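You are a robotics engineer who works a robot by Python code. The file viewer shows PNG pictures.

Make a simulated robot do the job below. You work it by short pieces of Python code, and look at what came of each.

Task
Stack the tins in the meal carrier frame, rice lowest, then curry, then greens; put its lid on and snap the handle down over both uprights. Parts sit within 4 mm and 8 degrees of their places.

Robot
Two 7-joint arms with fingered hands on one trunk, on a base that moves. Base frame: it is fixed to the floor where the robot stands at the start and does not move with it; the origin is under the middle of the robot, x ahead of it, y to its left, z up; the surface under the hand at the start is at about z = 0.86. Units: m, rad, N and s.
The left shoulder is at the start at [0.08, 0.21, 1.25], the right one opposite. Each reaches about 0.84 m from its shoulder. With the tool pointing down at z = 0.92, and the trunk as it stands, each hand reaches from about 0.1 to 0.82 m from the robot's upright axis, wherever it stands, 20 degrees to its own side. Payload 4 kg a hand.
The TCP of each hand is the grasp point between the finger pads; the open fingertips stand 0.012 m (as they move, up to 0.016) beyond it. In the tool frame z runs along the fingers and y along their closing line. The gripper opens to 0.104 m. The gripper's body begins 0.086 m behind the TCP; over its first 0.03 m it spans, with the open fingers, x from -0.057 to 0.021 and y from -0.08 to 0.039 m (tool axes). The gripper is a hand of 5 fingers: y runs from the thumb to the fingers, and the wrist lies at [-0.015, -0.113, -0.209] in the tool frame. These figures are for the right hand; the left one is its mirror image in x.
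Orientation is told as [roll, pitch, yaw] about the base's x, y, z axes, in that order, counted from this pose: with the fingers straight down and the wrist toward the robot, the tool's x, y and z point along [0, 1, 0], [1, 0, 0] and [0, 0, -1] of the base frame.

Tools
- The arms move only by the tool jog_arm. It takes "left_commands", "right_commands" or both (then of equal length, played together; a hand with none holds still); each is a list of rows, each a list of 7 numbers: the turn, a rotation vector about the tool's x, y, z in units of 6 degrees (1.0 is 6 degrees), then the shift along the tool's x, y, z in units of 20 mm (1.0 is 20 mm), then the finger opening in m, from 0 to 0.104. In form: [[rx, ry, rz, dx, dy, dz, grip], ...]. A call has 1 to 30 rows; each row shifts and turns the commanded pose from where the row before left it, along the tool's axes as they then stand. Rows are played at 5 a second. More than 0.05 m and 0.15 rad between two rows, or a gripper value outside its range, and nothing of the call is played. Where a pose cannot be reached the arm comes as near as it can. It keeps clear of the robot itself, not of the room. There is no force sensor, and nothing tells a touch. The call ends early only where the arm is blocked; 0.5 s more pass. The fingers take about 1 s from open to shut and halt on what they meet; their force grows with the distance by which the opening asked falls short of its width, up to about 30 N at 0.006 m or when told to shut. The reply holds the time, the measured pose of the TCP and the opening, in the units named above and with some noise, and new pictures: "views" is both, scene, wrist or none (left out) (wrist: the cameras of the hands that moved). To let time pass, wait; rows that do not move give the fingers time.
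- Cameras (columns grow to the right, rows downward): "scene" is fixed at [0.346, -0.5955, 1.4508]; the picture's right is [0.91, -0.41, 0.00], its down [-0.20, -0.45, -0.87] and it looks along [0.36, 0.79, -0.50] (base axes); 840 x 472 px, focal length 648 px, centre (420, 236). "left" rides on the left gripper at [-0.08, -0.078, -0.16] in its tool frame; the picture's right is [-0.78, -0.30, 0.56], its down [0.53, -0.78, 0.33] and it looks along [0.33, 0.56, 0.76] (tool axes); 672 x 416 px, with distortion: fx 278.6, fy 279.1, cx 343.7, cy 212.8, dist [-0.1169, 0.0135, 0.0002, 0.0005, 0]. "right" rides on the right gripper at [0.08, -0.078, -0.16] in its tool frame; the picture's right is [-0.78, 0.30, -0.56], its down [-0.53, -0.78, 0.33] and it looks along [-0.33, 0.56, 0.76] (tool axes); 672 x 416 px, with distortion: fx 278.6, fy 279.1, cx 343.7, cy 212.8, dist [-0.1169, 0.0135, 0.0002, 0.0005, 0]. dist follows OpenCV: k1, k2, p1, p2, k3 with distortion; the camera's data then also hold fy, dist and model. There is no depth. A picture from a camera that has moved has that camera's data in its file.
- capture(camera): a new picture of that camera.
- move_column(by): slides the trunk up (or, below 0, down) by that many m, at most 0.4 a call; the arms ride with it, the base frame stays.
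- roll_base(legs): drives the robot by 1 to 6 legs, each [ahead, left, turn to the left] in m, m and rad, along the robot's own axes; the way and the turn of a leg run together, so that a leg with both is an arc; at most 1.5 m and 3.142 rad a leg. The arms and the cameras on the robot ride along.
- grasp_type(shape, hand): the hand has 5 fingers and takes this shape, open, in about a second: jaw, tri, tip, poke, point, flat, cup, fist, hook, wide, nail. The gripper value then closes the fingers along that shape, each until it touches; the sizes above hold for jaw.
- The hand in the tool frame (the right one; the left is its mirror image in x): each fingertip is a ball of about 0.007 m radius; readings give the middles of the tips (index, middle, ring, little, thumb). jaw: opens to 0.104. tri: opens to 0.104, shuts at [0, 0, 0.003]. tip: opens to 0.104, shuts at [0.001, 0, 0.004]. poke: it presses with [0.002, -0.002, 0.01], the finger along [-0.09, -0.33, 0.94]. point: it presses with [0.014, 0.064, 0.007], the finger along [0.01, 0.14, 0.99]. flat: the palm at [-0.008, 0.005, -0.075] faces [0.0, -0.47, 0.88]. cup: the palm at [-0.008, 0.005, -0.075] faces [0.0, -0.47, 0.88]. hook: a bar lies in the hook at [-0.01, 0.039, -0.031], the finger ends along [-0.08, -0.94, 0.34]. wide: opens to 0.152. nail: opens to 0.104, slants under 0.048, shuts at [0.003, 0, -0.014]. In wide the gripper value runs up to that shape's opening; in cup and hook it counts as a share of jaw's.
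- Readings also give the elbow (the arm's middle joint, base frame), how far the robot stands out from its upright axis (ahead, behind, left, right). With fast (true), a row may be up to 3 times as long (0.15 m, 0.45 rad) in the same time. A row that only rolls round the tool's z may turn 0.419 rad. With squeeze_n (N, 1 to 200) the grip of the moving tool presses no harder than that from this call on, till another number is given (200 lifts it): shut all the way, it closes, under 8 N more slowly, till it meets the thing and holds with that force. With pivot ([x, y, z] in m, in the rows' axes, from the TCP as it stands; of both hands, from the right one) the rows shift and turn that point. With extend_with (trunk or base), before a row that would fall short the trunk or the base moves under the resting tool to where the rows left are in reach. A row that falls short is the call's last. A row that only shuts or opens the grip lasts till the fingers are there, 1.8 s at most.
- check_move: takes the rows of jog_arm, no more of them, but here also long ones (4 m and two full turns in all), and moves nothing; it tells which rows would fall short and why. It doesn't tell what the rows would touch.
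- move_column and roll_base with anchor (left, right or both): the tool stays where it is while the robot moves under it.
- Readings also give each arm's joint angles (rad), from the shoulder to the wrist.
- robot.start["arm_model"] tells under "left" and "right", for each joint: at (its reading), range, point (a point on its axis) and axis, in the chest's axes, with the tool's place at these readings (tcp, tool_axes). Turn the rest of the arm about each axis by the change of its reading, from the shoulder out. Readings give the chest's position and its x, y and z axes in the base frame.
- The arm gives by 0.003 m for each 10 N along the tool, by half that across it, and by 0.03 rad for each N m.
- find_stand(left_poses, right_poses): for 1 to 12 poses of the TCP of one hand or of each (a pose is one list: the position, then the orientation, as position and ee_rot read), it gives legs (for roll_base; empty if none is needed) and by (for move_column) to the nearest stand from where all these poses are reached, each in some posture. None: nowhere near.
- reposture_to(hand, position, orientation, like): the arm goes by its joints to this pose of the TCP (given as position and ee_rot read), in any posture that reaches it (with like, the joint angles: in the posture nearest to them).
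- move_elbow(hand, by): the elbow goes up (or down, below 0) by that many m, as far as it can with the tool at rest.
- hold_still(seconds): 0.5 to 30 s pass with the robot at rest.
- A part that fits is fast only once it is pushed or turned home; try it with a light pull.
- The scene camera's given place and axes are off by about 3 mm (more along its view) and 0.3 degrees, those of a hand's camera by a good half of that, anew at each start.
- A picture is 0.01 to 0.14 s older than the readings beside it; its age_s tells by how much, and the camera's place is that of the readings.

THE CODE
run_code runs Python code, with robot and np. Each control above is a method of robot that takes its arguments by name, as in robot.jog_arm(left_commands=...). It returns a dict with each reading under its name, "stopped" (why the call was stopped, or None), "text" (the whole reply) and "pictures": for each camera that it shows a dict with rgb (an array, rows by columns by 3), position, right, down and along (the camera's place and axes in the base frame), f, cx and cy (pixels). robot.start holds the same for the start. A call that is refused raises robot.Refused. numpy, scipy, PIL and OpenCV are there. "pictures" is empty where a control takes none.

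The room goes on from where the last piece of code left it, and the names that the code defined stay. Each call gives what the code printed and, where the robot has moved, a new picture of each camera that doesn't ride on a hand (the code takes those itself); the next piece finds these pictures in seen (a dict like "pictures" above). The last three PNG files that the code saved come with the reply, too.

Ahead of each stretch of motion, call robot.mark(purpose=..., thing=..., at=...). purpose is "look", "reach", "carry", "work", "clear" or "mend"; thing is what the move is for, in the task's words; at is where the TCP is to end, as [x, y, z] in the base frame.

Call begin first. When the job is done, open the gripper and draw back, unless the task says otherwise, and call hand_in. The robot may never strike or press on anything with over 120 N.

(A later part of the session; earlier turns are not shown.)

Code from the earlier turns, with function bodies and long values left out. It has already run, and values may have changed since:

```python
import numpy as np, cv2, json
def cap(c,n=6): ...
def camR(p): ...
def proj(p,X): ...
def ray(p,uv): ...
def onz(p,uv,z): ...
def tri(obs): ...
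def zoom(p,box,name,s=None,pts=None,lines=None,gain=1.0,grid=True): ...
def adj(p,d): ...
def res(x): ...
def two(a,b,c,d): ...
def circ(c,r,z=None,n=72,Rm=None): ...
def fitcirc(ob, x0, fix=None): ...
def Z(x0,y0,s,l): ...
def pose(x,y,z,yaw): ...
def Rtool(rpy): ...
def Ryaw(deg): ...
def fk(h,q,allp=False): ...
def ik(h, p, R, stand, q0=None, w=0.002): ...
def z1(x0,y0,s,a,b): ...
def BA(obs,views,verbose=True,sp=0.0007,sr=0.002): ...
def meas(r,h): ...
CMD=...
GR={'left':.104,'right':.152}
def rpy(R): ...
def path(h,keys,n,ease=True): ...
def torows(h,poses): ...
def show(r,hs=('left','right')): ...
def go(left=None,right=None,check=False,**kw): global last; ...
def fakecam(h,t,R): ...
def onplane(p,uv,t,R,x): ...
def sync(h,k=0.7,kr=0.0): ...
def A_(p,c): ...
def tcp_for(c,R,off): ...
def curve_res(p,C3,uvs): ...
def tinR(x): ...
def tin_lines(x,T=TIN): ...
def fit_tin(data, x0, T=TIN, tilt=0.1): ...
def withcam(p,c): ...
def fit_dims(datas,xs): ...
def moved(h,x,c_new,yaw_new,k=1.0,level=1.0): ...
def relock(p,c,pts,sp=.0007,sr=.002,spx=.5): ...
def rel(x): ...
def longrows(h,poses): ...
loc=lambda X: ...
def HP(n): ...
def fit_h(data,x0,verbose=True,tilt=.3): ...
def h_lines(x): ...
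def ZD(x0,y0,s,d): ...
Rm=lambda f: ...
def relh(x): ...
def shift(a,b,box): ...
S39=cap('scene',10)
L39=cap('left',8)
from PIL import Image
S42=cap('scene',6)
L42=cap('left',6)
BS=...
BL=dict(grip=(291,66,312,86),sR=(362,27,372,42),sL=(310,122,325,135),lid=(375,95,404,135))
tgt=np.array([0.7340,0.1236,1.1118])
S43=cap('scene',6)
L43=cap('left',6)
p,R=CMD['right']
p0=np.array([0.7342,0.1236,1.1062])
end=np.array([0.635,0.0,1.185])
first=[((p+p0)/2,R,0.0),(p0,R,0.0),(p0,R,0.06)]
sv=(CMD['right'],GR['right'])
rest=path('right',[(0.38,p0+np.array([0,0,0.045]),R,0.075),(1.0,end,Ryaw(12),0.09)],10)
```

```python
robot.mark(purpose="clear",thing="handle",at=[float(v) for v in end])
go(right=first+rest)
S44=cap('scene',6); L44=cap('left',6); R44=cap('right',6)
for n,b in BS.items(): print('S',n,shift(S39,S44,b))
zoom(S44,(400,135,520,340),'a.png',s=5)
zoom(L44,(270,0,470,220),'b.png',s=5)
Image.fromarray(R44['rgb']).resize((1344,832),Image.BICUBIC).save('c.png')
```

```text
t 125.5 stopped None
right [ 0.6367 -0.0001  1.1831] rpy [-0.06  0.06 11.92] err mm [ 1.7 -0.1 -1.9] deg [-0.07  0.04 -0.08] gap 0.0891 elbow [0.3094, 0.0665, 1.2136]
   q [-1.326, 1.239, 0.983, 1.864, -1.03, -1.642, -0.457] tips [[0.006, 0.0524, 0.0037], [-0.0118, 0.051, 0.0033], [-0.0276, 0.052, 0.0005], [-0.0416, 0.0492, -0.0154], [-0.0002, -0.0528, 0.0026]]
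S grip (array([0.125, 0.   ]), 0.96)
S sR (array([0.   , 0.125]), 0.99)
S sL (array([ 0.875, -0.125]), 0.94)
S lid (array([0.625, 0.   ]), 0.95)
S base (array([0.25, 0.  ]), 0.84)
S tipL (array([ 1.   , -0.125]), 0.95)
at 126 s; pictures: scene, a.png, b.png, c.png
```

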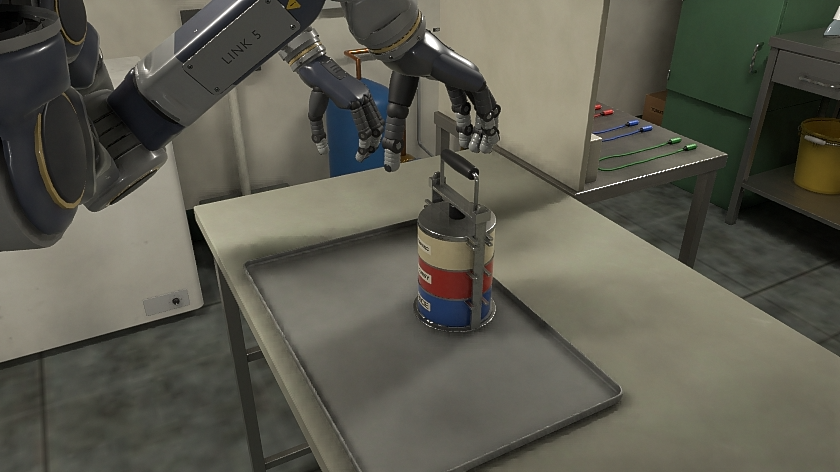

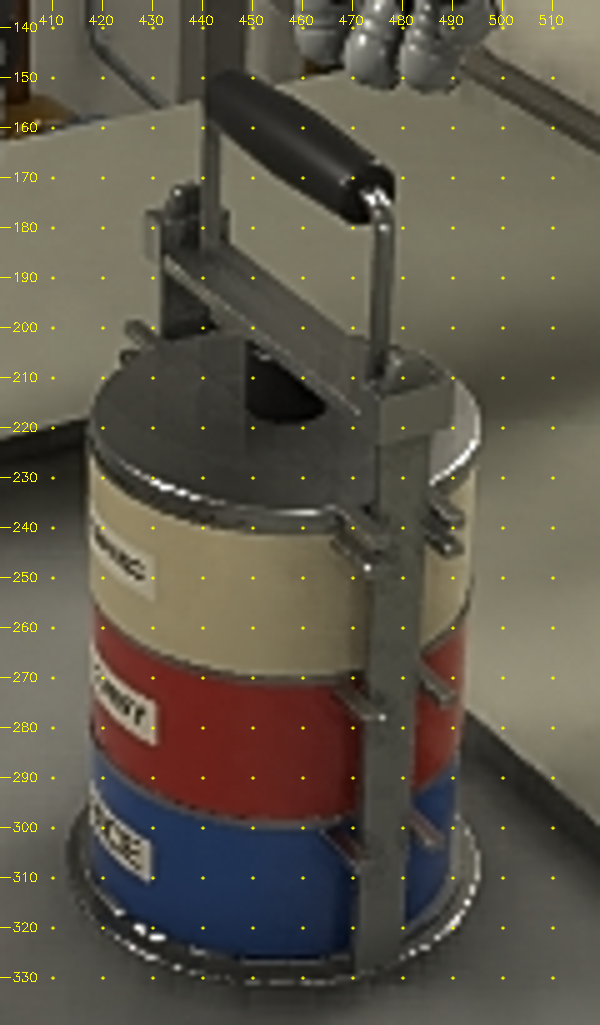

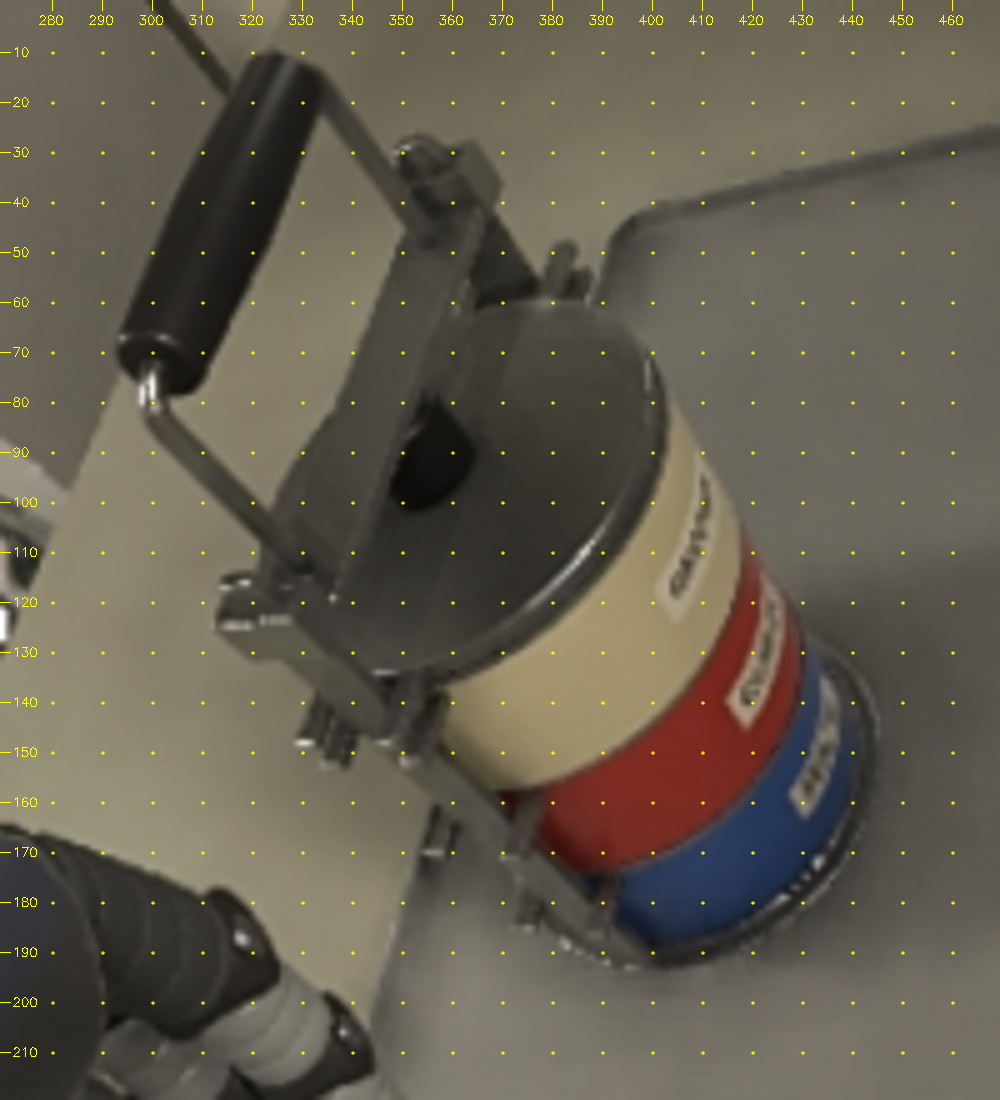

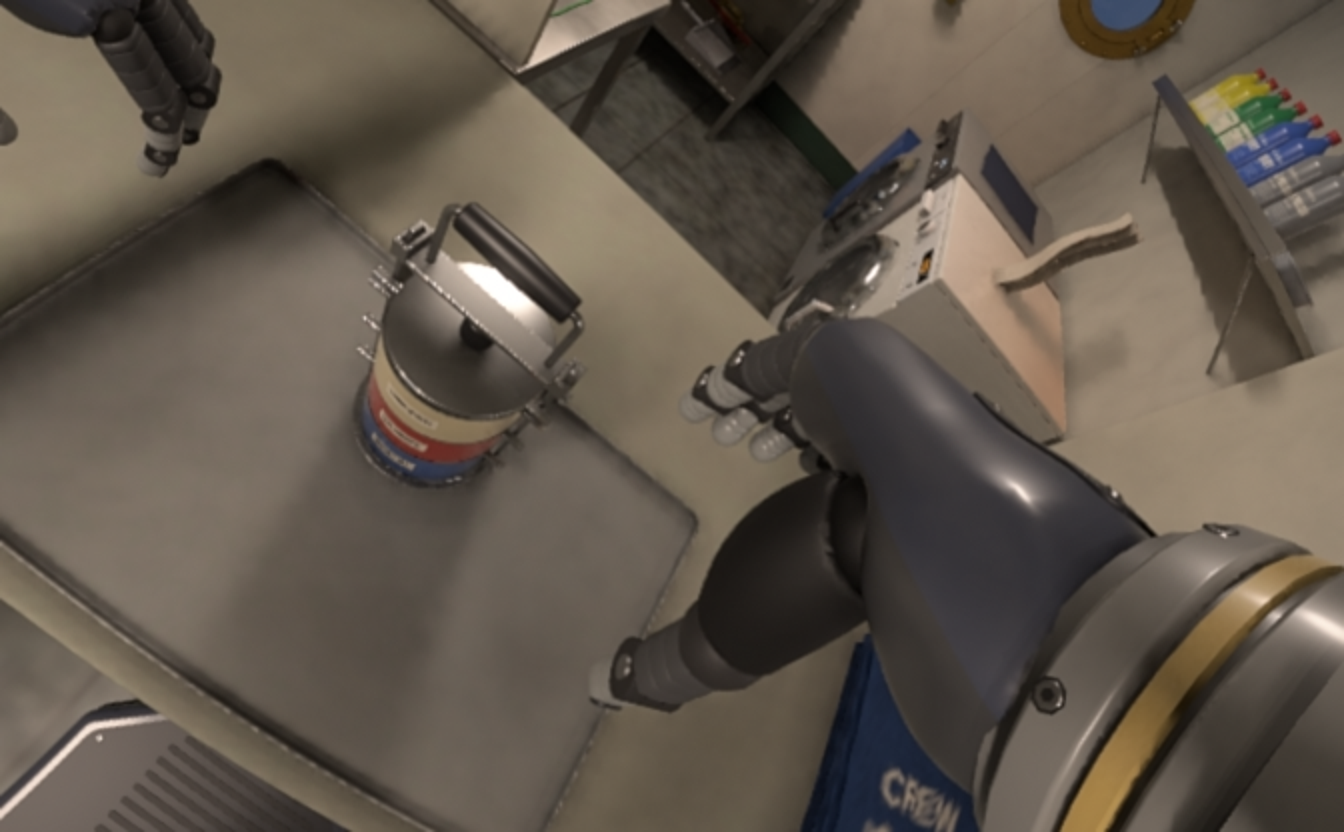

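Request:
hand_in()

```text
Handed in.
```

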